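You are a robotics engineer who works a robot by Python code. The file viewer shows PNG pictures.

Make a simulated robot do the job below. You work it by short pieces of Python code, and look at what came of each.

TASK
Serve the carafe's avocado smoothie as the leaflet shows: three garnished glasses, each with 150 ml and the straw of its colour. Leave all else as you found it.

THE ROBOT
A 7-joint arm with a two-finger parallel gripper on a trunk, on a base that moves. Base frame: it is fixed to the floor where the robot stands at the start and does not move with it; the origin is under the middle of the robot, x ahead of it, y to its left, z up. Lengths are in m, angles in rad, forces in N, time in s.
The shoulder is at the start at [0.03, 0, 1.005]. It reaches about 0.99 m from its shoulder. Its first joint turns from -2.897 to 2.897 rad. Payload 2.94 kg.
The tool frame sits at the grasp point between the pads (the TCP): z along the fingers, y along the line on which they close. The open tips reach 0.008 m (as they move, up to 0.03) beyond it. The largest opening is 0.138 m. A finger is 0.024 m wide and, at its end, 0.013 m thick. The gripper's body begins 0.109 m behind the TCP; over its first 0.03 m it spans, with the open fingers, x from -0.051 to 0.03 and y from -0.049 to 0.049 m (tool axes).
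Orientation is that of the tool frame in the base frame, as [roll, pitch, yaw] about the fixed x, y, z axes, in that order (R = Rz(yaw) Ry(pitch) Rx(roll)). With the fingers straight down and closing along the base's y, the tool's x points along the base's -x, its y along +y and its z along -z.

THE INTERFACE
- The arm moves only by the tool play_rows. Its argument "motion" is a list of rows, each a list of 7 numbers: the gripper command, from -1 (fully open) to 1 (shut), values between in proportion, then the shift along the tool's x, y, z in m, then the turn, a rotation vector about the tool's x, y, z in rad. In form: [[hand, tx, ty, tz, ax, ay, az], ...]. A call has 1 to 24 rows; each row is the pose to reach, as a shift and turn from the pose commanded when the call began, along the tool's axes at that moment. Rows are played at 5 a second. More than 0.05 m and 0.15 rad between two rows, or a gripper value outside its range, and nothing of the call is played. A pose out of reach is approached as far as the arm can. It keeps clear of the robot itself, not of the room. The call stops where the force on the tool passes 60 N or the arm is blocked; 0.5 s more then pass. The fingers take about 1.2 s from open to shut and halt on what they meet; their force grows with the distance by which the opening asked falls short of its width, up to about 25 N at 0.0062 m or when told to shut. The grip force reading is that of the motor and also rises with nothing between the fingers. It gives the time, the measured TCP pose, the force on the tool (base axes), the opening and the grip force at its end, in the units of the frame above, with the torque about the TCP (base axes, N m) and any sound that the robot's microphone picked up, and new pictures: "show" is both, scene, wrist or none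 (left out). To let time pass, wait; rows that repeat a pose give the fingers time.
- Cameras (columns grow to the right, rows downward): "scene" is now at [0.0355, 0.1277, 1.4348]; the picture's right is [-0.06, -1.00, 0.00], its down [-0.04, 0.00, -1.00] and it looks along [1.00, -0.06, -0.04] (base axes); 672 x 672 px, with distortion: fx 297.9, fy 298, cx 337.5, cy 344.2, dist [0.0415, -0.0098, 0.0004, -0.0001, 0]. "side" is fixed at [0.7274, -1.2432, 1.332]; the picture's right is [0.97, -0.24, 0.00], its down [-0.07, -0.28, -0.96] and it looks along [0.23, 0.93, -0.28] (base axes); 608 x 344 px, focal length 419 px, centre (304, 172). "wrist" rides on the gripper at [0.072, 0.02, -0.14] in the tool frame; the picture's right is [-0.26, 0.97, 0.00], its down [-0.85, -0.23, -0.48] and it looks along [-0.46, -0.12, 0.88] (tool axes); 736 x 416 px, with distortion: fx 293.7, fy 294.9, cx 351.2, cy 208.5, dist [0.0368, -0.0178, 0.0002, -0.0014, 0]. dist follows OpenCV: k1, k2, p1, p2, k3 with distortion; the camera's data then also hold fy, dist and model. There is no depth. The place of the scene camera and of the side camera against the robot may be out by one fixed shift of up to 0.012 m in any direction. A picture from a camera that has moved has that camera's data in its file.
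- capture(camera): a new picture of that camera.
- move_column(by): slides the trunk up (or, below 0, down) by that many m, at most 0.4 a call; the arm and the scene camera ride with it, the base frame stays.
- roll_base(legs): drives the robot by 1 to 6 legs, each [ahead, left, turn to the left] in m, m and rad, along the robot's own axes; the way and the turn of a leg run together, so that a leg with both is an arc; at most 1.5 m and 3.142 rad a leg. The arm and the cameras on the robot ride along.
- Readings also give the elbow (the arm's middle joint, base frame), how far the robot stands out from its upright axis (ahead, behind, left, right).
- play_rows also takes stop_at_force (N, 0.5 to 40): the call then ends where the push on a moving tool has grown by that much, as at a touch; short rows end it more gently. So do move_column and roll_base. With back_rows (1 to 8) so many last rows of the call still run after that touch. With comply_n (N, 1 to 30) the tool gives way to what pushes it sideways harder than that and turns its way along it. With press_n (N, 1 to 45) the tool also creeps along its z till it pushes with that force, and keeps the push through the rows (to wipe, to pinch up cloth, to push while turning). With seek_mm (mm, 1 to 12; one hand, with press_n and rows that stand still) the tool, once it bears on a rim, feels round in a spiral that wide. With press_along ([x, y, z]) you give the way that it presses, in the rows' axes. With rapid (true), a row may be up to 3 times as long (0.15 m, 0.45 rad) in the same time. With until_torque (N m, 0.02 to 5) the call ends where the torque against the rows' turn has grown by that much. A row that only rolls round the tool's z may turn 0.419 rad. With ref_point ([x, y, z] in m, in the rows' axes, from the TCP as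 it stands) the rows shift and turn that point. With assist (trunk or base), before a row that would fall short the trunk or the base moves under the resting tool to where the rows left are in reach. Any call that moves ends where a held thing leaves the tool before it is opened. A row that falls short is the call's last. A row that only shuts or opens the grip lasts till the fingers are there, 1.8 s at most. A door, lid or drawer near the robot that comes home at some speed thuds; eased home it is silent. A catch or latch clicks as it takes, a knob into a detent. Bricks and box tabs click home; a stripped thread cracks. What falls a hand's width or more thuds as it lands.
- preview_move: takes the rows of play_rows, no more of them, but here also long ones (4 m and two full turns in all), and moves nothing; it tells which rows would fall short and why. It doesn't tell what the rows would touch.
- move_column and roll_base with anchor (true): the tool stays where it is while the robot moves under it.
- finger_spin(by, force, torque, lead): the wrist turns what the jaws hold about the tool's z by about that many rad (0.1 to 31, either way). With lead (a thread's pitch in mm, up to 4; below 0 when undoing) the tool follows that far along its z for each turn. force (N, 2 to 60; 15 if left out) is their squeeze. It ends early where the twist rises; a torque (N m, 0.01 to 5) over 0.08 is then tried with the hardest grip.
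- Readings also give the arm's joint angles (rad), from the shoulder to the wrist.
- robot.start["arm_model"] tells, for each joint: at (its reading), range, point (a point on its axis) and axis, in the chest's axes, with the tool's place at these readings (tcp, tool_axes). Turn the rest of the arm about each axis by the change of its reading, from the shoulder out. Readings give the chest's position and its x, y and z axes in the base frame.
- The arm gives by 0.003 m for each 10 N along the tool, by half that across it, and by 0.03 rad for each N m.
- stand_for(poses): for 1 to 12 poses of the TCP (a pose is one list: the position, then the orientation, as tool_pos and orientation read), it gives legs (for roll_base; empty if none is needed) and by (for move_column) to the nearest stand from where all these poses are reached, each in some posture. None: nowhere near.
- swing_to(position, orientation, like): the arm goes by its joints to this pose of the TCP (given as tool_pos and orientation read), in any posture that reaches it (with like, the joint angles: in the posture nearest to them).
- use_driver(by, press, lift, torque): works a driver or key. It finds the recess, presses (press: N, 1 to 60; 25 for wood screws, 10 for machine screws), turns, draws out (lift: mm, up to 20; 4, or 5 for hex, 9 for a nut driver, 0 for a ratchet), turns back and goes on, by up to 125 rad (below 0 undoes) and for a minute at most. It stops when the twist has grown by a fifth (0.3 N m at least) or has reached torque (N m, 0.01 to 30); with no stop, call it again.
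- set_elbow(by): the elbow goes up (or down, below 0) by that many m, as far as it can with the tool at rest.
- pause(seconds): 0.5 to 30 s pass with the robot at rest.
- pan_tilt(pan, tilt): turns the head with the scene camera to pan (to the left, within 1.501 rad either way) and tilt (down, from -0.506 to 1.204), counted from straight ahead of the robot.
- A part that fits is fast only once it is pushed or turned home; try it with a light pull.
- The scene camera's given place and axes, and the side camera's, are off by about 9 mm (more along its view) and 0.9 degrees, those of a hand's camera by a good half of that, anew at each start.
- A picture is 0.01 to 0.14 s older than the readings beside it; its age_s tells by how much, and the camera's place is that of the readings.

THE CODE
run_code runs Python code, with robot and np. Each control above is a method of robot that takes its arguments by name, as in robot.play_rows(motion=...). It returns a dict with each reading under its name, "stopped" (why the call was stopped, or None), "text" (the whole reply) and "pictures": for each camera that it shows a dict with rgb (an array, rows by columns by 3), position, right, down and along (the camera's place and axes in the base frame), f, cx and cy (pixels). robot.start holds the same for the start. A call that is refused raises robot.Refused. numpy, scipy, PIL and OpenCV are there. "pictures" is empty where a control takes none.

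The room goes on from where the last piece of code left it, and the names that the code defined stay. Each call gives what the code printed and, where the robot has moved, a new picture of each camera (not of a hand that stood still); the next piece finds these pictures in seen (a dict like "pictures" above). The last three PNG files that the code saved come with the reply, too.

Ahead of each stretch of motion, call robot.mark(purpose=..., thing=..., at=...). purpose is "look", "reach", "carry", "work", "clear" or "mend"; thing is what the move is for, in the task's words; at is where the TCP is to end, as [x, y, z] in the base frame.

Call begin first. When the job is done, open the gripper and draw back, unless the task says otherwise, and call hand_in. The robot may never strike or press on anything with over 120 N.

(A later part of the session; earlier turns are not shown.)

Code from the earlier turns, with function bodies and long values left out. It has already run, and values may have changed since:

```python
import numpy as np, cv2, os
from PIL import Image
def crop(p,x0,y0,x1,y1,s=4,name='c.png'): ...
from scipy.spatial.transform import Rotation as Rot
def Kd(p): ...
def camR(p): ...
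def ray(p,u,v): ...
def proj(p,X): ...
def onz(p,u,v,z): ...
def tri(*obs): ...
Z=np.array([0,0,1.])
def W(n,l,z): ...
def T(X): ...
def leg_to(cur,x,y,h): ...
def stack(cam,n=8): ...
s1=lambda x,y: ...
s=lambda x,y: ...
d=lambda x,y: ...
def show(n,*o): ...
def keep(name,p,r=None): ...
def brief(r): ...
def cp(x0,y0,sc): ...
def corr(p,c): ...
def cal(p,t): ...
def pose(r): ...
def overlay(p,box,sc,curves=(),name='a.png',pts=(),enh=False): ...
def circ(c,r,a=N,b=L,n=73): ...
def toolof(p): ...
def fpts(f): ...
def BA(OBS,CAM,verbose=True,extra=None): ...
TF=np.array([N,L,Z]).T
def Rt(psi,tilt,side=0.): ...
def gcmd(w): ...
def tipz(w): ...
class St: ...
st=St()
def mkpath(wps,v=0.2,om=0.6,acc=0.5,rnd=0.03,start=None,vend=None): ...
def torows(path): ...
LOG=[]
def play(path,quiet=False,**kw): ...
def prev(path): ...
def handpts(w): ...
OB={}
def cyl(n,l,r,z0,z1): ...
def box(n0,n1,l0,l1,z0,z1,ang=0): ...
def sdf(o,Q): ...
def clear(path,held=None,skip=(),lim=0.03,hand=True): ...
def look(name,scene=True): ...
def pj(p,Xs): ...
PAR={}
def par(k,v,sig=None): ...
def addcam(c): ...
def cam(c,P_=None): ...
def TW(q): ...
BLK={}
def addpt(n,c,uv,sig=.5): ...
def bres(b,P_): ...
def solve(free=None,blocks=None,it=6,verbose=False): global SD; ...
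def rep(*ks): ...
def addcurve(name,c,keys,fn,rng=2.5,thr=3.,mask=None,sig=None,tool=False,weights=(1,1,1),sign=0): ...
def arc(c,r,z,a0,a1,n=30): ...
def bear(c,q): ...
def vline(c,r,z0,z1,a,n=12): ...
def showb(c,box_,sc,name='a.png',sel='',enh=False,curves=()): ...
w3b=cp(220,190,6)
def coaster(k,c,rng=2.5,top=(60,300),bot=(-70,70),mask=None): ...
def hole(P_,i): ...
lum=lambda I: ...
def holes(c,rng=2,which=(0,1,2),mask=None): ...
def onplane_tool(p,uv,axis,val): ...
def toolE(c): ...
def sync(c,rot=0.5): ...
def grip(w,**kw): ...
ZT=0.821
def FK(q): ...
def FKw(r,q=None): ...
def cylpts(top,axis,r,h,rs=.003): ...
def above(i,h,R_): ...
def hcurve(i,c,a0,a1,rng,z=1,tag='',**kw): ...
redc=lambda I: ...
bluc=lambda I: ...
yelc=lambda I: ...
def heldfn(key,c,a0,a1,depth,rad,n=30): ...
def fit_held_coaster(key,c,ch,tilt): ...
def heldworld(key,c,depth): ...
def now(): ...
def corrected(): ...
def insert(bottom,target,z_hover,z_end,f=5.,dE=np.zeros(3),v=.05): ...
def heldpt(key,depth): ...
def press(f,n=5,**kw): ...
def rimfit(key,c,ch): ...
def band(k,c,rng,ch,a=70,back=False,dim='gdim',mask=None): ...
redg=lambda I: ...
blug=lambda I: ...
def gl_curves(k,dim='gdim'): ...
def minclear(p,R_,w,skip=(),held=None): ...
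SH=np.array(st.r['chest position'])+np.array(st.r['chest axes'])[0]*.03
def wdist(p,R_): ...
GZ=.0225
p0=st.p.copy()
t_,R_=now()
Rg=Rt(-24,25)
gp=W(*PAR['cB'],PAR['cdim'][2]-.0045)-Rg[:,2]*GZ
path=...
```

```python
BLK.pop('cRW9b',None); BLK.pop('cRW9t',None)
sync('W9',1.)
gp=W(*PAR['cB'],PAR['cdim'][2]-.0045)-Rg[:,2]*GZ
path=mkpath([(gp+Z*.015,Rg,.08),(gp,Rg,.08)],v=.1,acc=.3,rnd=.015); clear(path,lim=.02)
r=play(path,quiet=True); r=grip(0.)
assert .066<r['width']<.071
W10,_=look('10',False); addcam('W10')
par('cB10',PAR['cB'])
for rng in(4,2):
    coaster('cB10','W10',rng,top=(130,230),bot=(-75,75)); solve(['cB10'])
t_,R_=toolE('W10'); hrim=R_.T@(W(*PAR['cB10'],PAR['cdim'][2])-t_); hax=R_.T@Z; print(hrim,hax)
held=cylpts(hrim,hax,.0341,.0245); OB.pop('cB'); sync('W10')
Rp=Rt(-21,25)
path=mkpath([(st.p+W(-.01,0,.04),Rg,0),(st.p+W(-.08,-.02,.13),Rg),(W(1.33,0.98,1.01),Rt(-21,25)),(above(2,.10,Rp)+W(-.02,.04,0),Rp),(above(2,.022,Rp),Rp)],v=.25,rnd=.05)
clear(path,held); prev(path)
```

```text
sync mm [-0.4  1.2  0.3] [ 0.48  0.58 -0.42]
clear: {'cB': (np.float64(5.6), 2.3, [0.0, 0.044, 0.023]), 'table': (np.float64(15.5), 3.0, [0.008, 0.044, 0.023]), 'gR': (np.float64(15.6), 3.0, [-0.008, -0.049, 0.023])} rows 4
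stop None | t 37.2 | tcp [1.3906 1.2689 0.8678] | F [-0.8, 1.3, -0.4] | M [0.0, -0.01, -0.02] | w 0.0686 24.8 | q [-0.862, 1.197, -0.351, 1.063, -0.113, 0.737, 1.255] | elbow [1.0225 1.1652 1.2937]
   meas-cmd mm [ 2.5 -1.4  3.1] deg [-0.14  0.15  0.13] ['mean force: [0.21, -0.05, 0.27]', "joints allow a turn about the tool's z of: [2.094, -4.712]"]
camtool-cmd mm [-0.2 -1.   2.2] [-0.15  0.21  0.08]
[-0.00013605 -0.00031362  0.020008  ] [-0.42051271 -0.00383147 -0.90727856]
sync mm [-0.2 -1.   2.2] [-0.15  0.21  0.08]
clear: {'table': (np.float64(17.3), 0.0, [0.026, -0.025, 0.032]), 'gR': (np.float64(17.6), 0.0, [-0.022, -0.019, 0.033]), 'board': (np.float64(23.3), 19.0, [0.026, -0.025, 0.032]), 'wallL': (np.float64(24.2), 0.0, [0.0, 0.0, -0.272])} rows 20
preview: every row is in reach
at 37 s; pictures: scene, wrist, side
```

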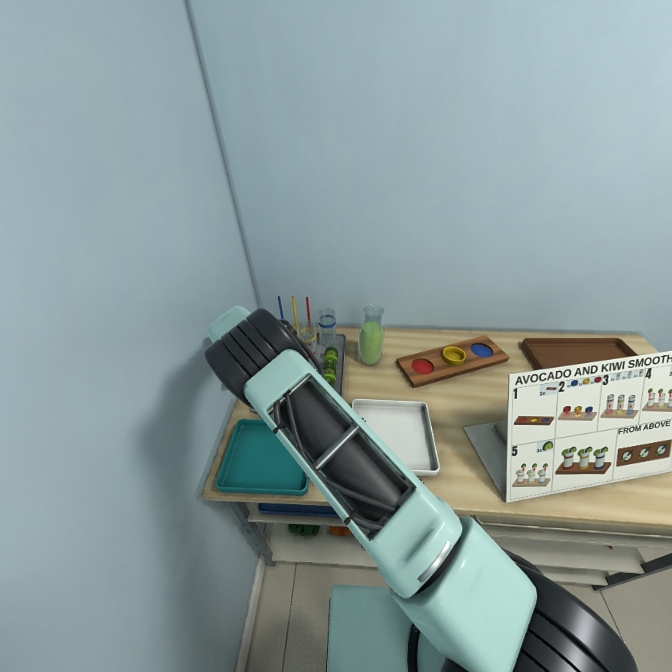

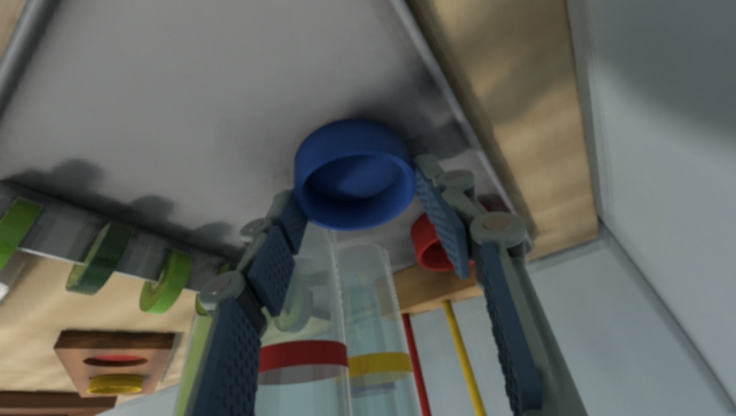

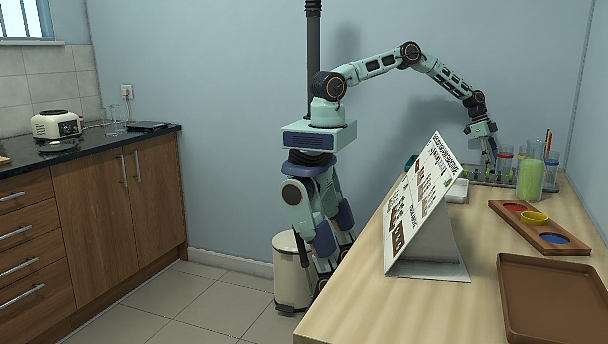

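```python
robot.mark(purpose='carry',thing='blue coaster',at=list(above(2,-.006,Rp)))
r=play(path)
W11,S11=look('11'); addcam('W11')
fit_held_coaster('hB','W11',blug,25)
par('cYp',hole(PAR,1)); par('cpd',[.8575])
def placed(k,c,ch,rng,a0=-180,a1=180,mask=None):
    b=bear(c,PAR[k]); return addcurve(k+c+'t%d'%a0,c,[k,'cpd','cdim'],lambda P_:arc(P_[k],P_['cdim'][0],P_['cpd'][0],b+a0,b+a1),rng,weights=ch,mask=mask)
for rng in(4,2):
    hcurve(2,'W11',-70,70,rng,weights=lambda I:I[...,0]-I[...,2]); placed('cYp','W11',yelc,rng,100,260); solve()
rep('brd','hdim','cYp','cpd','E_W11'); print(heldworld('hB','W11',.0245),hole(PAR,2))
_=showb('W11',(150,0,650,300),3)
```

```text
stop None | t 41.6 | tcp [1.5296 0.6165 0.9028] | F [1.0, 0.4, -1.3] | M [-0.01, -0.02, -0.02] | w 0.0686 24.9 | q [0.393, 1.234, 0.03, 0.806, -0.035, 0.661, 0.0] | elbow [1.1182 0.7734 1.2782]
   meas-cmd mm [ 3.3 -0.8 -0.7] deg [-0.09 -0.01  0.22] ["joints allow a turn about the tool's z of: [3.316, -3.316]"]
camtool-cmd mm [ 3.3 -2.2 -1.3] [-0.11 -0.02  0.13]
hB [0.0005, -0.0, 0.0183, -0.0018, 0.447] sd mm [0.1, 0.2, 0.4, 8.7, 8.4]
tilt deg [-0.1  25.61]
brd [1.4924, 0.7179, 0.3822, 0.1121] sd mm [0.8, 0.4, 1.5, 0.3]
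hdim [0.0356, 0.8387, 0.828] sd mm [0.1, 1.2, 1000.0]
cYp [1.4944, 0.717] sd mm [3.0, 1.1]
cpd [0.8566] sd mm [3.9]
E_W11 [0.0004, 0.0004, -0.0006, -0.0, 0.0002, 0.0001] sd mm [0.5, 0.5, 0.7, 1.4, 1.4, 1.5]
(array([1.5362, 0.613 , 0.8615]), array([-0.47,  0.19])) [1.53422141 0.61384319]
at 42 s; pictures: scene, wrist, side, a.png
```

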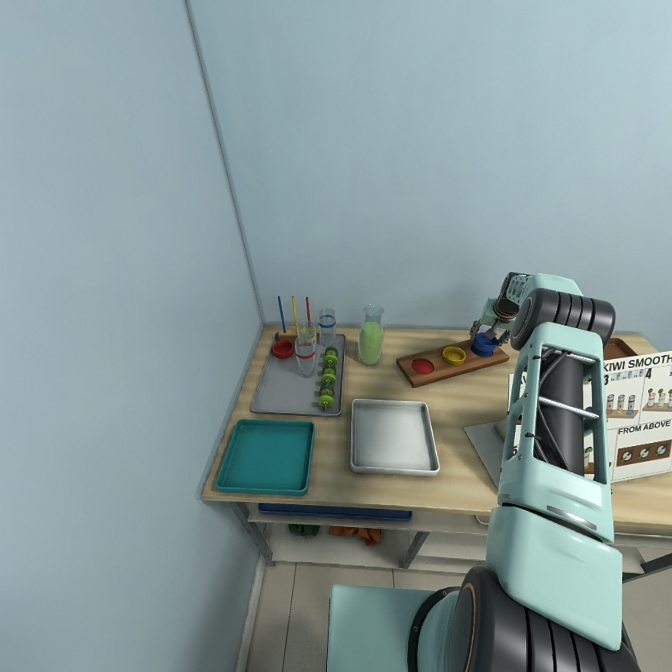

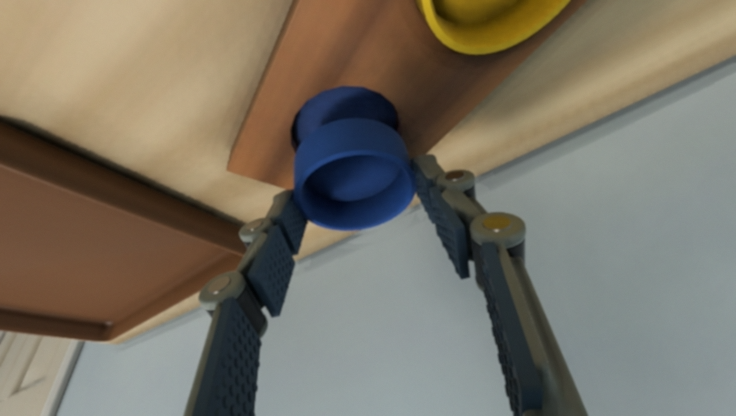

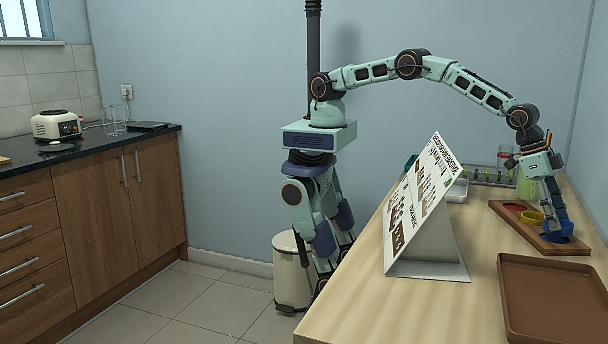

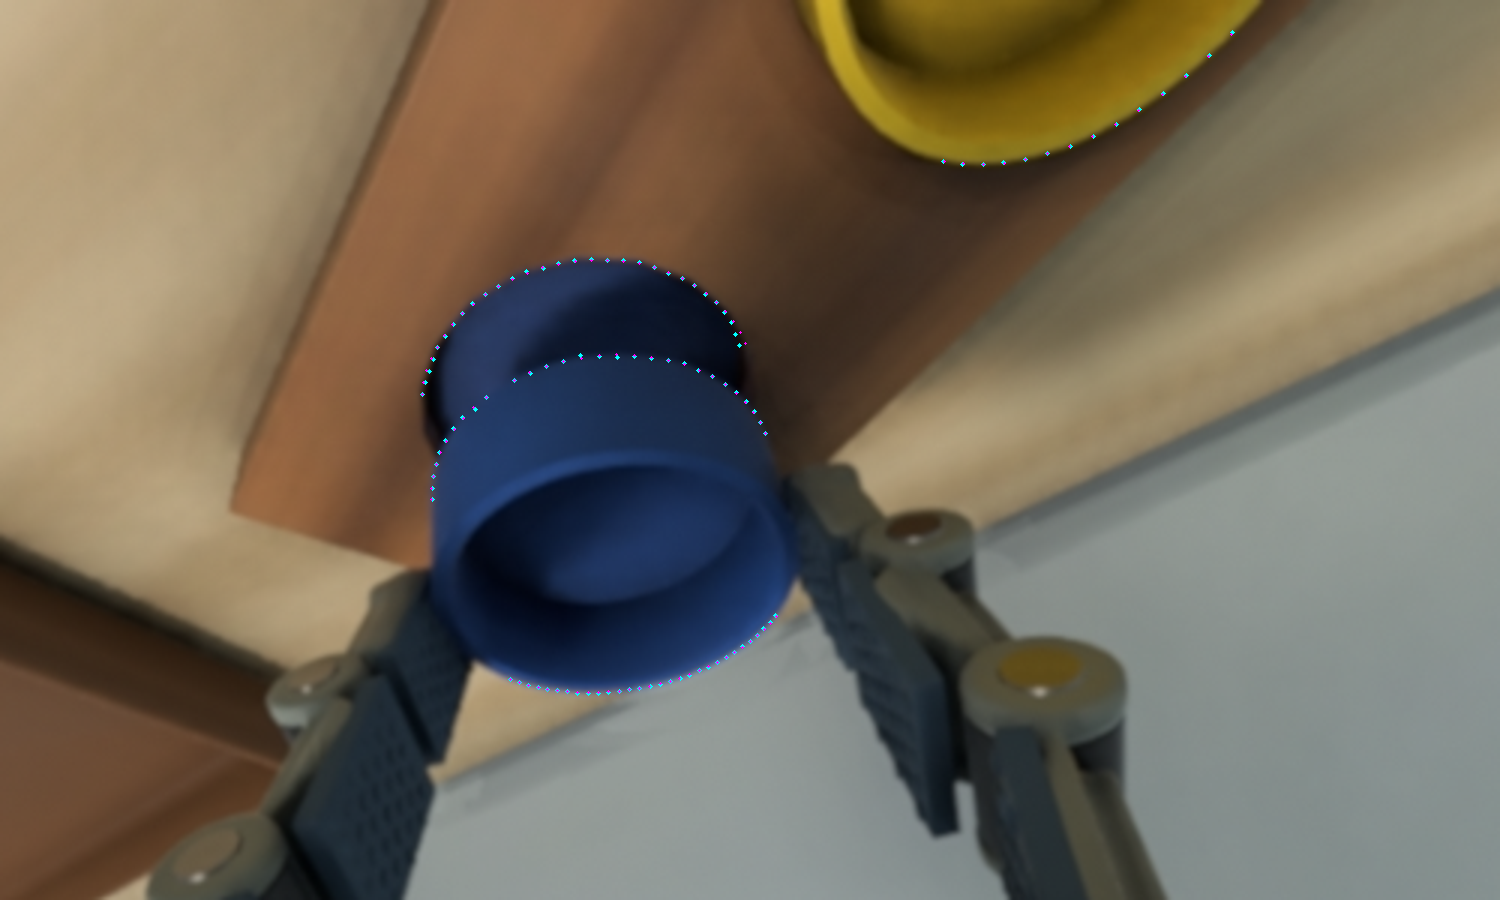

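```python
def play(path,quiet=False,**kw):
    for i in range(0,len(path),24):
        ch=path[i:i+24]; r=robot.play_rows(motion=torows(ch),**kw); st.r=r
        short='short' in r['text']
        if r['stopped'] or short or 'press_n' in kw or 'comply_n' in kw:
            mp,mR=now(); st.p=mp; st.w=ch[-1][2]
            if 'comply_n' in kw or Rot.from_matrix(mR.T@ch[-1][1]).magnitude()>.015: st.R=mR
            else: st.R=ch[-1][1]
            if r['stopped'] or short: print('!!',r['text'].split('\n')[-1][:300] if not short else r['text']); break
        else: st.p,st.R,st.w=ch[-1]
    LOG.append((st.p.copy(),st.R.copy(),r))
    extra=[f'{k}: {r[k]}' for k in r if k not in robot.start and k!='text' and not k.startswith(('joints allow','stopped in'))]
    if not quiet or extra:
        print('t',r['clock'],'| tcp',T(r['tool_pos']),'| F',r['contact_force'],'| M',r['wrist_torque'],'| w',r['width'],r['gripper_force'],'| q',r['joint angles'],'| elbow',T(r['elbow']),extra)
    return r
dE=toolE('W11')[0]-toolof(W11)[0]
r=insert(heldpt('hB',.0245),hole(PAR,2),0.842,0.8255,f=6,dE=dE)
W12,_=look('12',False); crop(W12,200,60,520,300,4,'a.png')
```

```text
hover [1.5348 0.6166 0.8454] target [1.5342 0.6138] [0.5, 0.1, -0.1]
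!! stopped in row 5: the force on the tool changed by as much as was asked; the commanded pose now lies on the row's line, as far along as the tool got
t 44.0 | tcp [1.5296 0.6173 0.8824] | F [-0.1, -0.1, 2.5] | M [-0.06, -0.07, 0.01] | w 0.0686 24.2 | q [0.391, 1.267, 0.028, 0.81, -0.033, 0.618, 0.002] | elbow [1.12   0.7749 1.269 ] []
end [1.5366 0.6136 0.8415]
camtool-cmd mm [0. 0. 0.] [-0.16 -0.57  0.16]
at 44 s; pictures: scene, wrist, side, a.png
```

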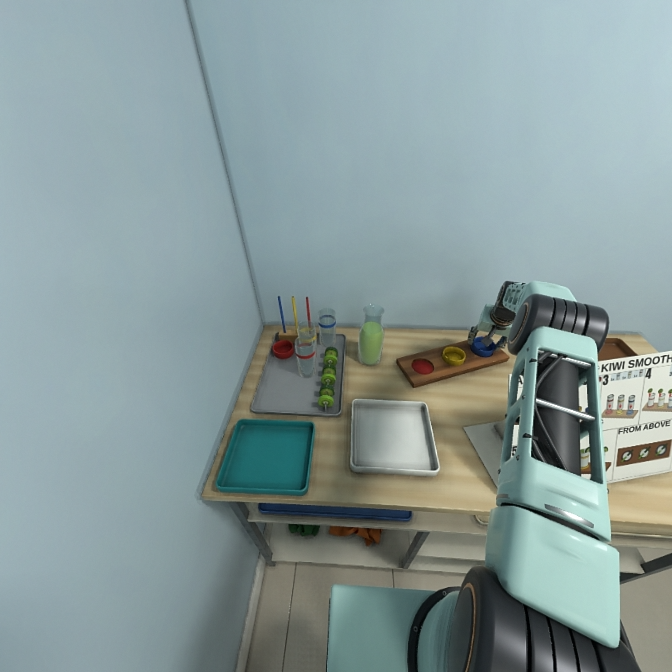

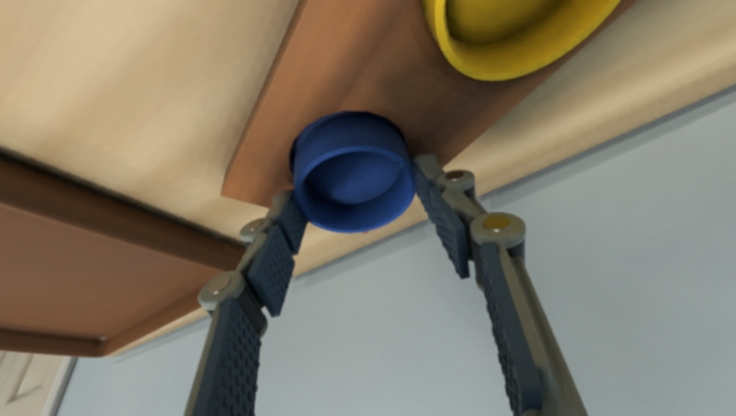

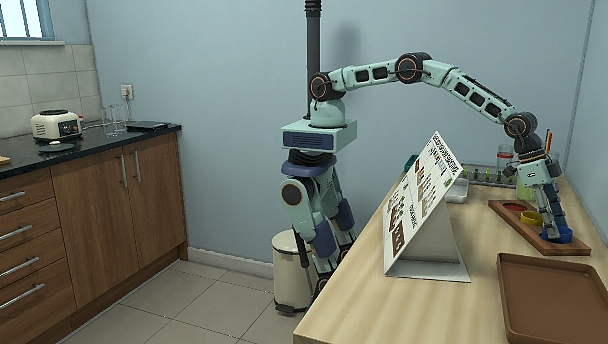

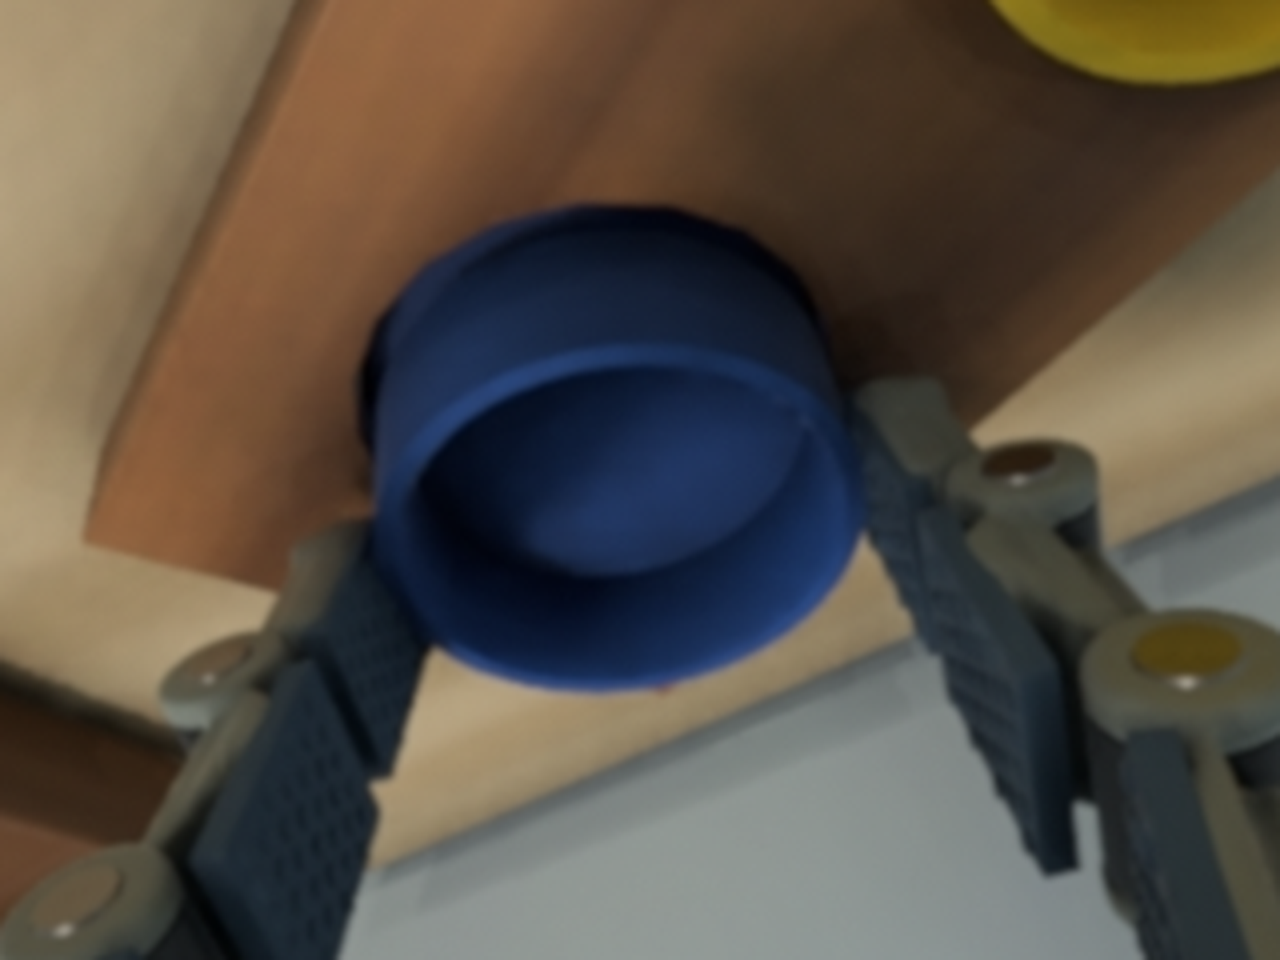

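```python
addcam('W12'); w12=cp(200,60,4)
par('hB12',PAR['hB'],[.003]*3+[.01,.1])
for rng in(3,1.5):
    hcurve(2,'W12',-80,70,rng,weights=lambda I:I[...,0]-I[...,2]*.5); placed('cYp','W12',yelc,rng,100,280)
    addpt('bFR','W12',w12(85,541),.7); addpt('bFR','W11',(150+231/3-.5,510/3-.5),.7)
    key='hB12';c='W12'
    addcurve(key+c+'t',c,[key,'cdim'],heldfn(key,c,120,240,lambda P_:0,lambda P_:P_['cdim'][0]),rng,weights=blug,tool=True)
    addcurve(key+c+'t2',c,[key,'cdim'],heldfn(key,c,-60,60,lambda P_:0,lambda P_:P_['cdim'][0]-.0017),rng,weights=lum,tool=True) if 0 else None
    addcurve(key+c+'b',c,[key,'cdim'],heldfn(key,c,-55,55,lambda P_:.0243,lambda P_:P_['cdim'][0]),1.5,weights=lum,tool=True)
    solve()
rep('hB12','E_W12','E_W11','brd','cYp','cpd'); print(heldworld('hB12','W12',.0245),hole(PAR,2))
_=showb('W12',(270,90,450,250),8,enh=True)
```

```text
hB12 [0.001, -0.0002, 0.0182, -0.0013, 0.3761] sd mm [0.5, 0.2, 1.2, 7.1, 11.5]
E_W12 [0.0001, -0.0007, 0.0, 0.0005, -0.0001, 0.0003] sd mm [0.4, 0.4, 0.5, 1.4, 1.4, 1.4]
E_W11 [0.0004, 0.0006, -0.0008, -0.0001, 0.0003, -0.0] sd mm [0.4, 0.4, 0.5, 1.4, 1.4, 1.4]
brd [1.4923, 0.7178, 0.3822, 0.1121] sd mm [0.7, 0.3, 1.4, 0.3]
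cYp [1.4941, 0.7171] sd mm [1.4, 0.6]
cpd [0.857] sd mm [1.7]
(array([1.5374, 0.613 , 0.8402]), array([ 3.79, -1.29])) [1.53413577 0.61379763]
at 44 s; pictures: a.png
```

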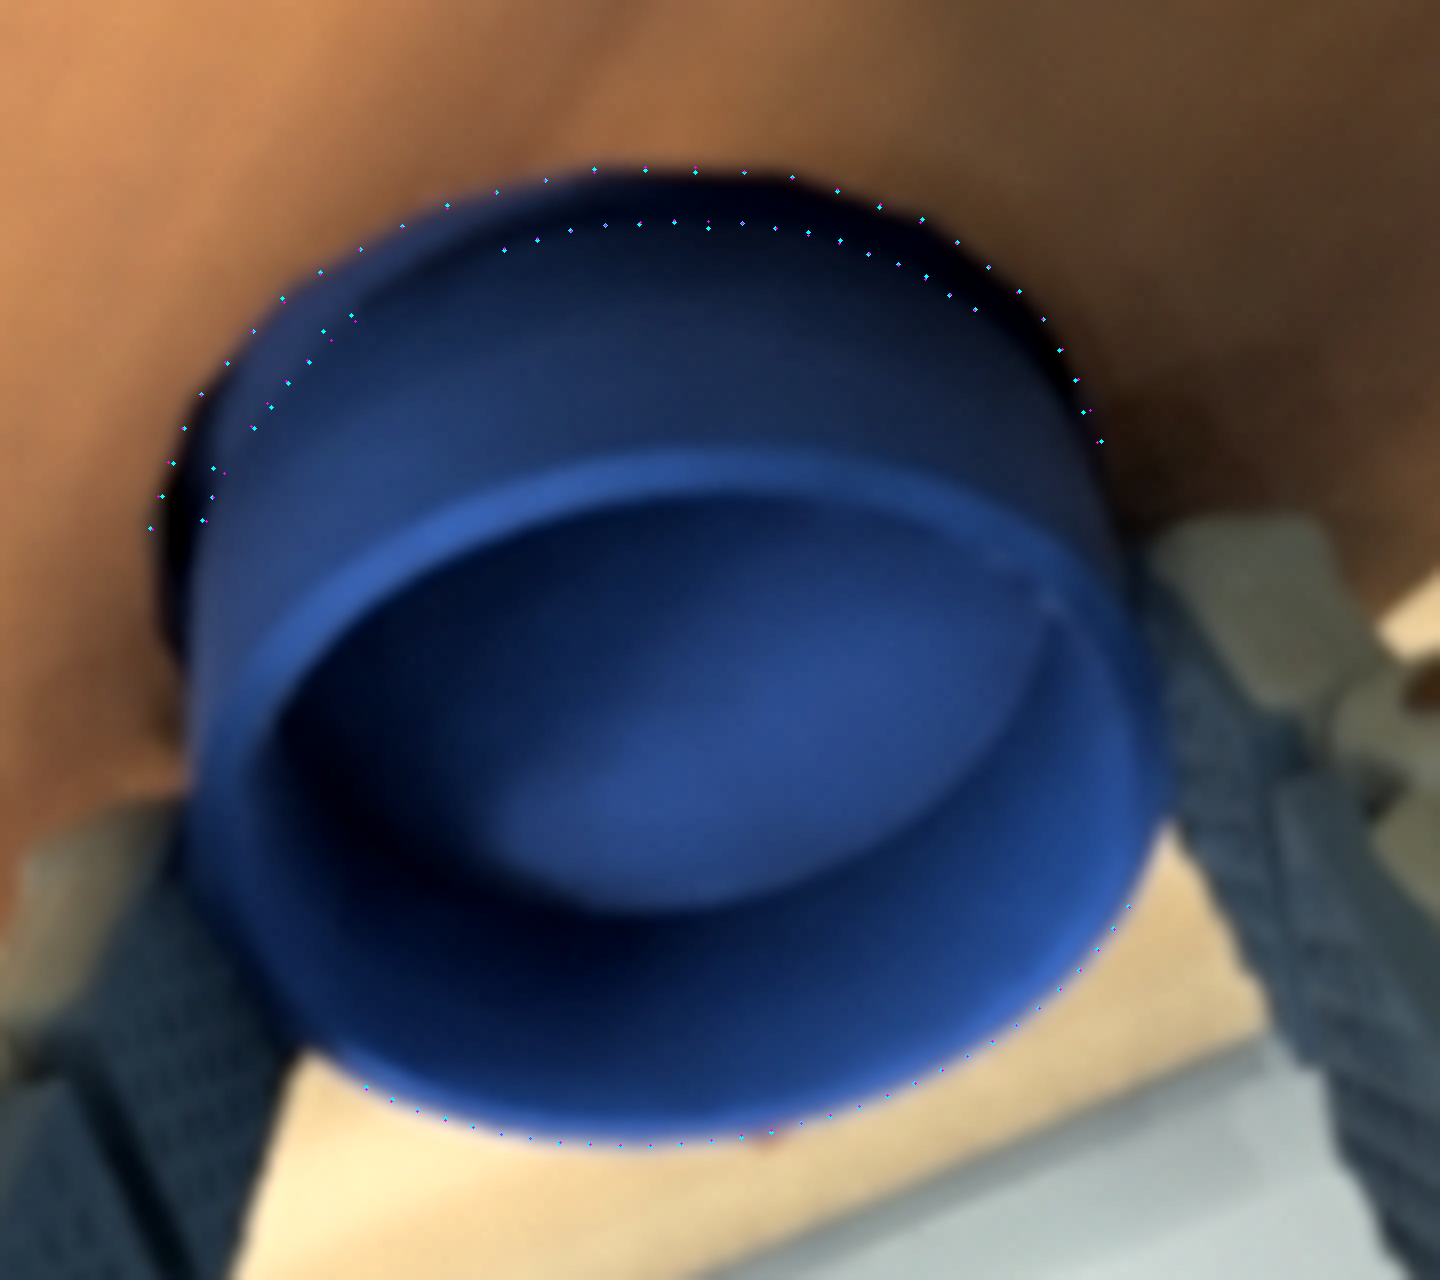

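```python
robot.mark(purpose='mend',thing='blue coaster',at=list(st.p+W(-.004,.001,-.008)))
d=W(-.0042,.0012,0); p0=st.p.copy()
r=play([(p0+d*.6+Z*.0005,st.R,0),(p0+d,st.R,0)]+[(p0+d-Z*z,st.R,0) for z in(.003,.006,.009,.012,.015)],stop_at_force=6)
print(T(st.p),T(st.p+st.R@heldpt('hB12',.0245)))
W13,_=look('13',False); crop(W13,200,60,520,300,4,'a.png')
```

```text
!! stopped in row 7: the force on the tool changed by as much as was asked; the commanded pose now lies on the row's line, as far along as the tool got
t 46.1 | tcp [1.5266 0.6172 0.8755] | F [0.3, -0.3, 1.3] | M [-0.05, -0.05, -0.05] | w 0.0686 24.2 | q [0.391, 1.271, 0.026, 0.822, -0.035, 0.607, 0.002] | elbow [1.1205 0.7747 1.2654] []
[1.5264 0.6162 0.8738] [1.534  0.6131 0.8324]
camtool-cmd mm [0. 0. 0.] [-0.23 -0.18  0.26]
at 46 s; pictures: scene, wrist, side, a.png
```

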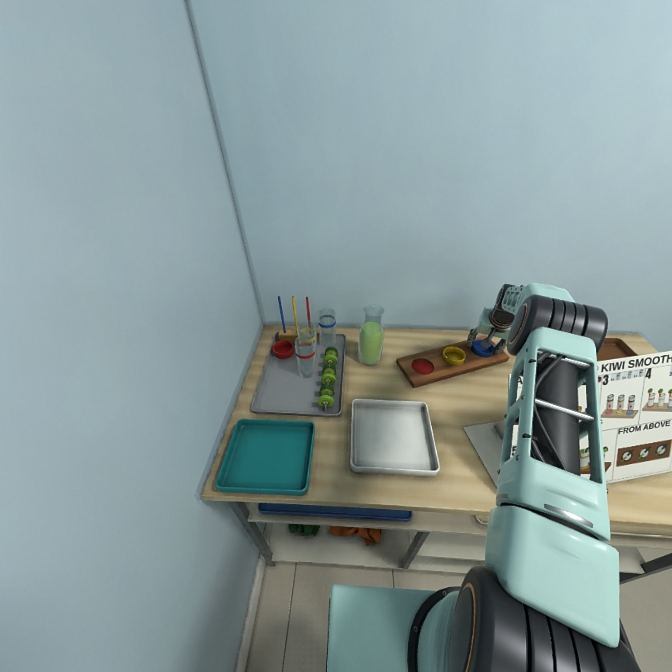

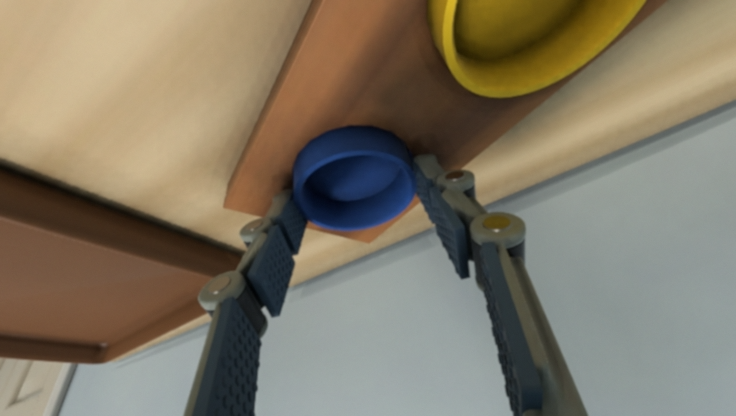

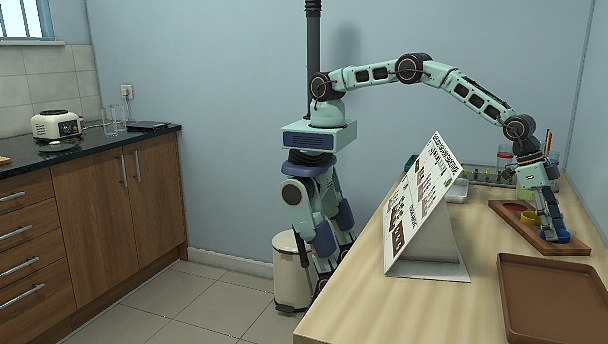

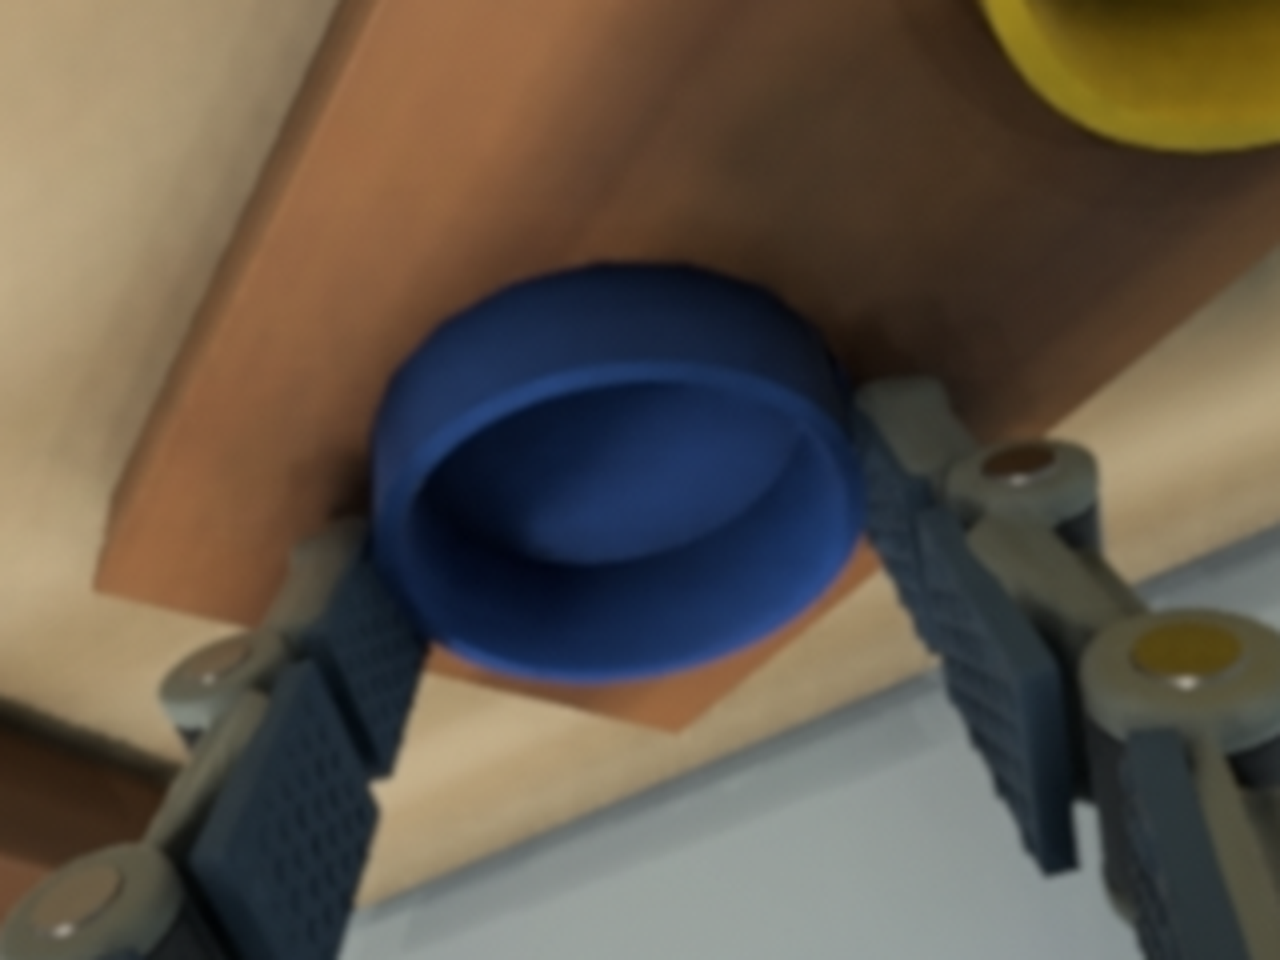

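```python
par('trim',[1.2585,1.329,.833,0.])
def rimL(P_,n0,n1): t=P_['trim']; n=np.linspace(n0,n1,20); return TW(np.c_[n,t[1]+t[3]*(n-1.26),np.full(20,t[2])])
def rimF(P_,l0,l1): t=P_['trim']; l=np.linspace(l0,l1,20); return TW(np.c_[t[0]-t[3]*(l-1.33),l,np.full(20,t[2])])
ims=[]
for c,bx in(('W9',(360,0,560,200)),('W10',(370,0,570,200)),('W4',(400,80,600,280))):
    ims.append(overlay(cam(c),bx,2.5,[rimL(PAR,1.27,1.58),rimF(PAR,1.09,1.32)],None,enh=True))
Image.fromarray(np.hstack(ims)).save('a.png')
for t in(28,32):
    for psi in(0,10,20,30):
        R_=Rt(psi,t); p=W(*PAR['cR'],.845)+R_[:,1]*.0327-R_[:,2]*GZ; print(t,psi,minclear(p,R_,.02,('cR','table')),wdist(p,R_))
```

```text
28 0 (np.float64(24.5), 'wallL') 0.717
28 10 (np.float64(30.3), 'gR') 0.701
28 20 (np.float64(17.0), 'gR') 0.688
28 30 (np.float64(6.6), 'gR') 0.68
32 0 (np.float64(24.5), 'wallL') 0.704
32 10 (np.float64(28.9), 'gR') 0.686
32 20 (np.float64(13.2), 'gR') 0.672
32 30 (np.float64(0.5), 'gR') 0.664
at 46 s; pictures: a.png
```

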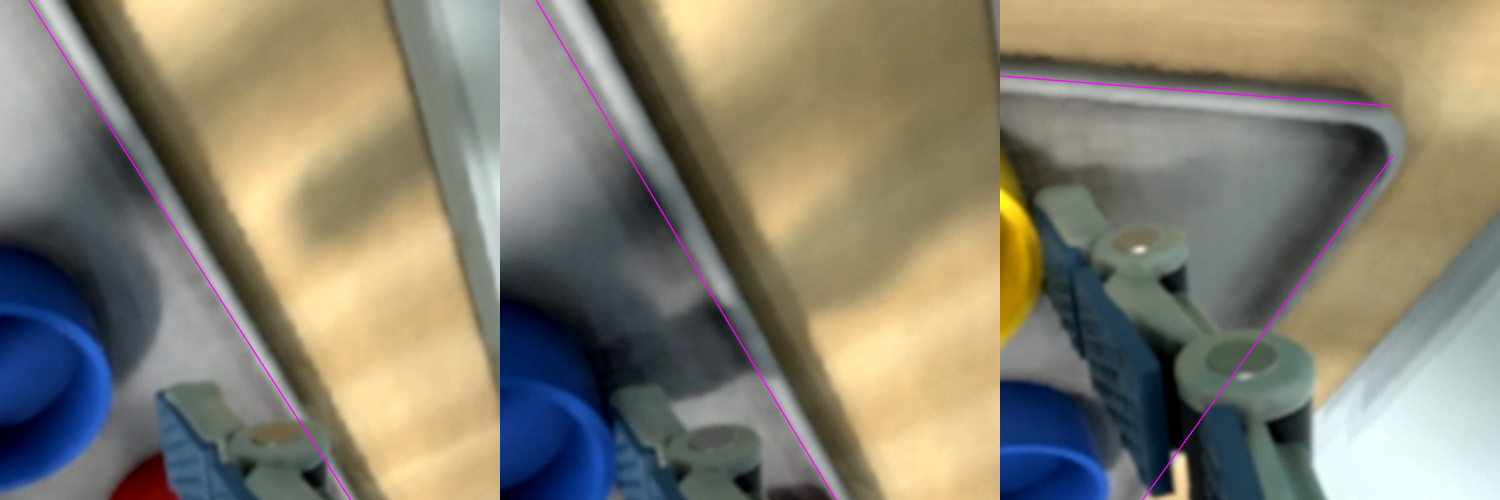

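```python
OB['cBp']=cyl(*hole(PAR,2),.0343,ZT,.8575)
def release(w,thing,up=0.002):
    robot.mark(purpose='clear',thing=thing,at=list(st.p+Z*.06))
    r=play([(st.p+Z*up*.5,st.R,w)],quiet=True); return r
r=release(.084,'blue coaster')
Rg=Rt(17,27); fw=-np.cross(Z,Rg[:,1]); print(fw@TF)
def pinchpose(): return W(*PAR['cR'],PAR['cdim'][2]-.0086)+Rg[:,1]*.031+fw*.0036-Rg[:,2]*.0275
gp=pinchpose()
path=mkpath([(st.p+W(-.02,.005,.07),st.R,.084),(W(1.34,.95,1.04),Rt(-5,25),.05),(W(1.36,1.22,1.04),Rt(10,26),.025),(gp+W(-.06,-.003,.12),Rg,.018),(gp+W(-.006,0,.03),Rg,.018)],v=.25,rnd=.05)
clear(path); prev(path)
robot.mark(purpose='reach',thing='red coaster',at=list(gp))
r=play(path)
W14,S14=look('14'); addcam('W14')
_=showb('W14',(150,30,600,416),3.2,curves=[arc(PAR['cR'],.0342,z,0,360,60) for z in PAR['cdim'][1:]]+[rimL(PAR,1.4,1.58)],enh=True)
```

```text
[0.95630476 0.2923717  0.        ]
clear: {'cBp': (np.float64(10.5), 0.0, [0.008, 0.046, 0.022]), 'cR': (np.float64(15.6), 20.0, [0.008, -0.013, 0.025]), 'board': (np.float64(24.5), 0.0, [0.008, 0.046, 0.022])} rows 21
preview: every row is in reach
t 51.3 | tcp [1.481  1.3095 0.8914] | F [-0.1, -1.0, 0.3] | M [-0.02, -0.01, 0.0] | w 0.0181 0.0 | q [-0.564, 1.271, 0.002, 0.782, -0.208, 0.646, 0.407] | elbow [1.0903 1.0982 1.2645] []
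camtool-cmd mm [-5.1 -1.6 -4.1] [-0.12  0.07  0.18]
at 51 s; pictures: scene, wrist, side, a.png
```

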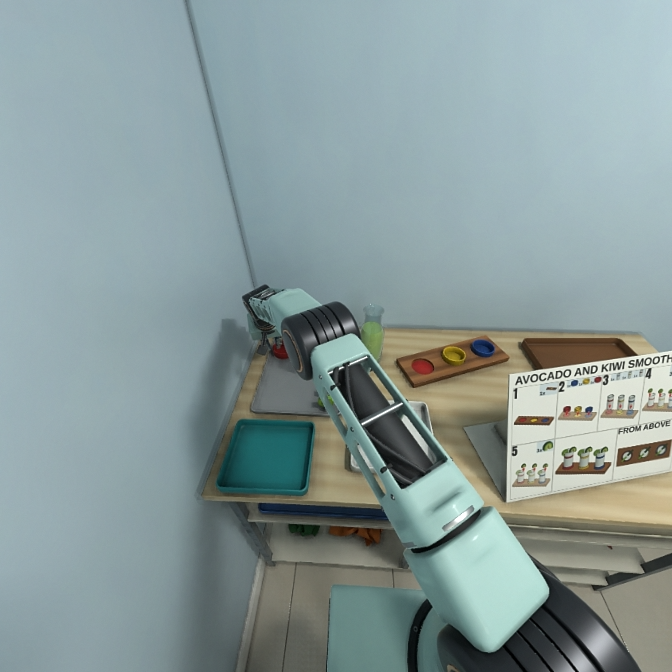

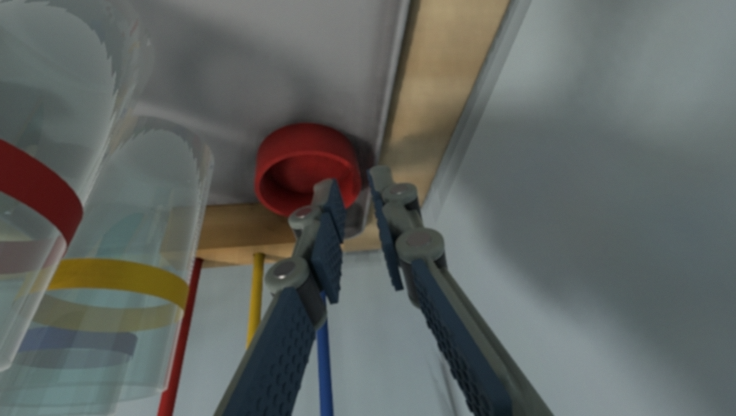

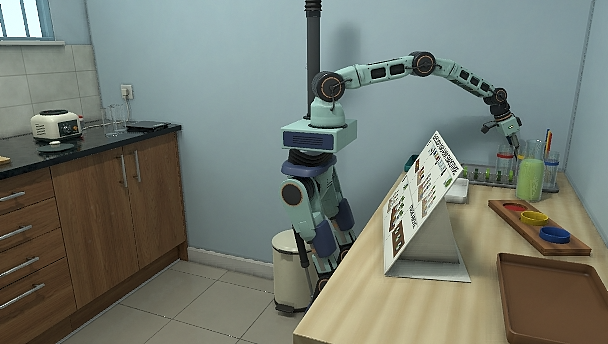

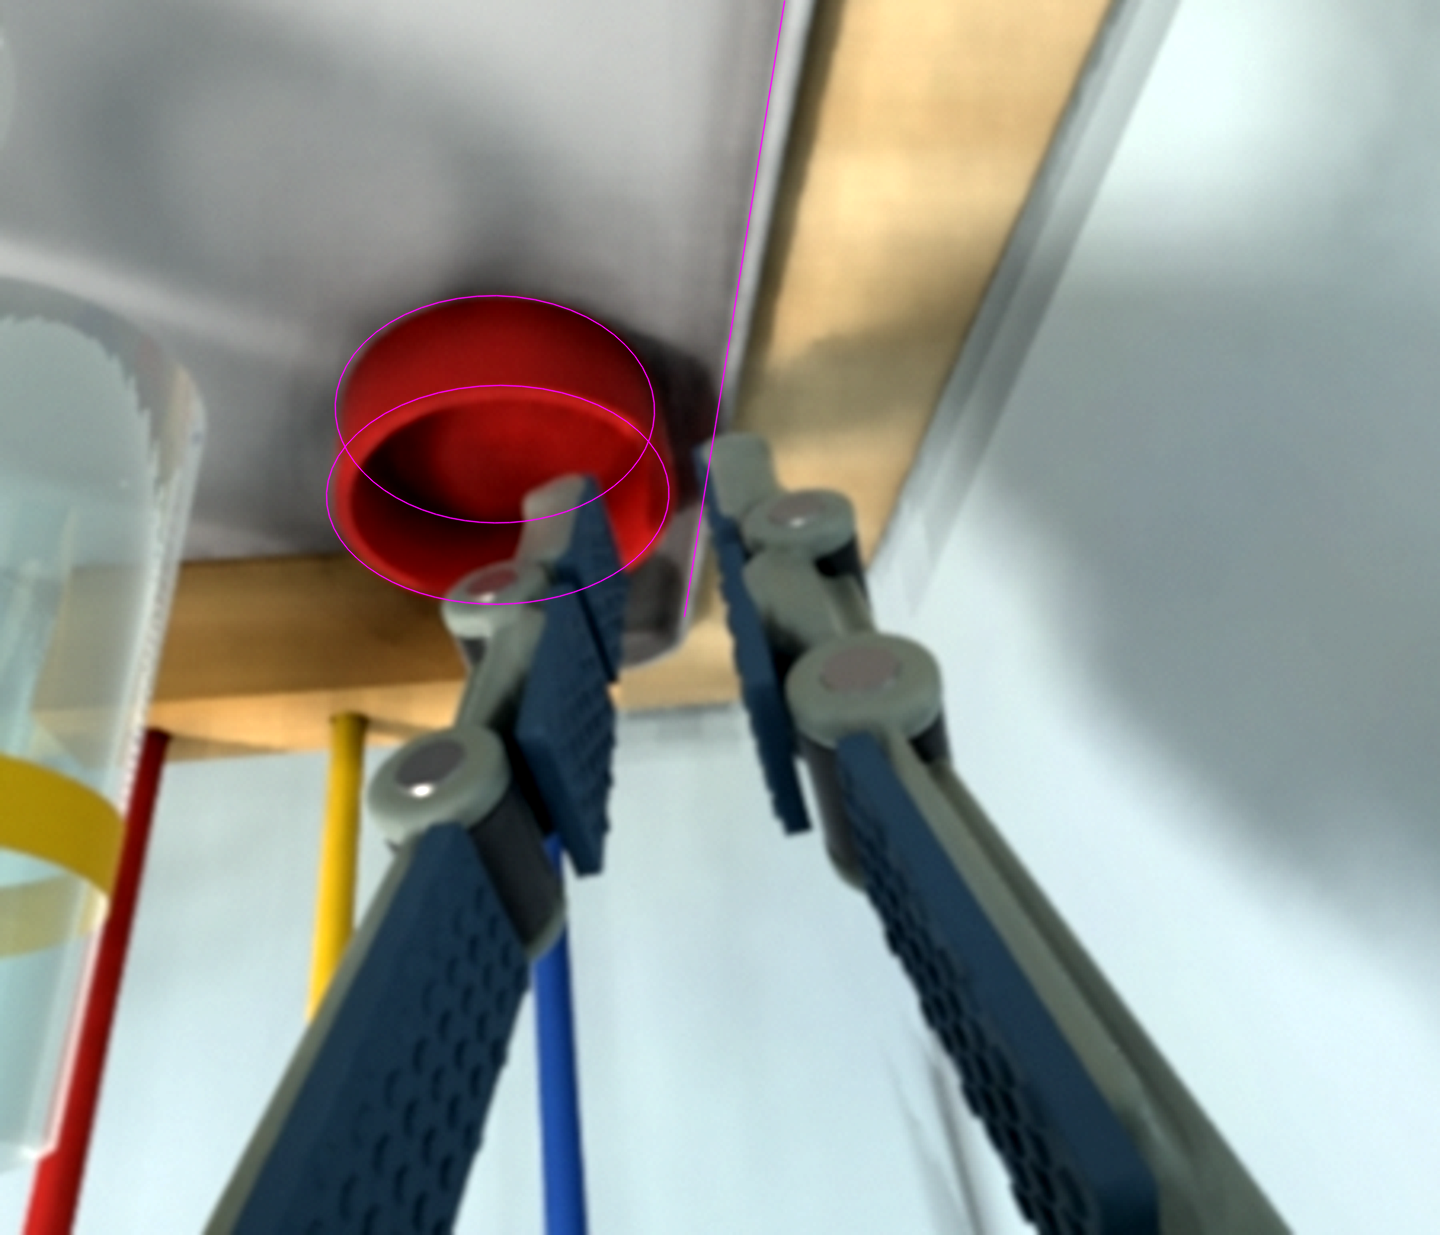

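```python
for rng in(3,1.5):
    coaster('cR','W14',rng,top=(85,275),bot=(-80,80),mask=lambda uv:(uv[:,1]<190)|(uv[:,0]<286)); band('gY','W14',rng,yelc,a=55); band('gY','W9',rng,yelc,a=45); band('gR','W9',rng,redg,a=45,back=True); band('gY','W10',rng,yelc,a=40); band('gR','W10',rng,redg,a=45); solve()
rep('cR','gY','gR','gdim','E_W14','C_wrist','cdim')
w14=cp(150,30,3.2); kx=PAR['fing'][0]
print('A+',onplane_tool(W14,w14(862,668),0,kx),'B+',onplane_tool(W14,w14(795,510),0,kx),'A-',onplane_tool(W14,w14(430,765),0,kx),'B-',onplane_tool(W14,w14(487,580),0,kx), 'model B',tipz(.018)-.008+PAR['fing'][4])
sync('W14',1.); OB['cR']=cyl(*PAR['cR'],.0343,ZT,.8494)
gp=pinchpose()
r=play(mkpath([(gp+Z*.018,Rg,.018),(gp+Z*.001,Rg,.018)],v=.06,acc=.3,rnd=.01),stop_at_force=4)
t_,R_=now(); print('err',((t_-gp)@TF*1000).round(1))
W15,_=look('15',False); crop(W15,230,80,470,300,5,'a.png')
```

```text
cR [1.5098, 1.2833] sd mm [0.8, 0.5]
gY [1.4967, 1.195] sd mm [0.8, 0.5]
gR [1.4239, 1.191] sd mm [0.7, 0.4]
gdim [0.029, 0.911, 0.9226, 0.949] sd mm [0.1, 1.0, 1.0, 1000.0]
E_W14 [-0.0009, -0.0003, -0.0, 0.0005, -0.0003, 0.0003] sd mm [0.5, 0.4, 0.5, 1.3, 1.4, 1.4]
C_wrist [-0.0027, -0.0049, 0.0104, -0.0037, -0.0041, 0.005] sd mm [0.3, 0.6, 0.9, 0.9, 1.2, 0.8]
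cdim [0.0342, 0.8247, 0.8492] sd mm [0.1, 1.0, 1.0]
A+ [ 0.0119  0.0241 -0.0477] B+ [ 0.0119  0.0226 -0.0077] A- [ 0.0119 -0.0241 -0.0477] B- [ 0.0119 -0.0241 -0.0057] model B -0.007485574833429241
sync mm [-5.3 -2.5 -4.5] [-0.12  0.1   0.16]
t 52.8 | tcp [1.4922 1.315  0.8673] | F [1.1, 0.2, -0.1] | M [-0.01, -0.01, 0.04] | w 0.0181 0.1 | q [-0.559, 1.379, 0.009, 0.63, -0.204, 0.686, 0.391] | elbow [1.0956 1.0976 1.2279] []
err [-0.3  2.3  0.2]
camtool-cmd mm [-0.3  2.3 -0.8] [-0.06  0.01  0.16]
at 53 s; pictures: scene, wrist, side, a.png
```

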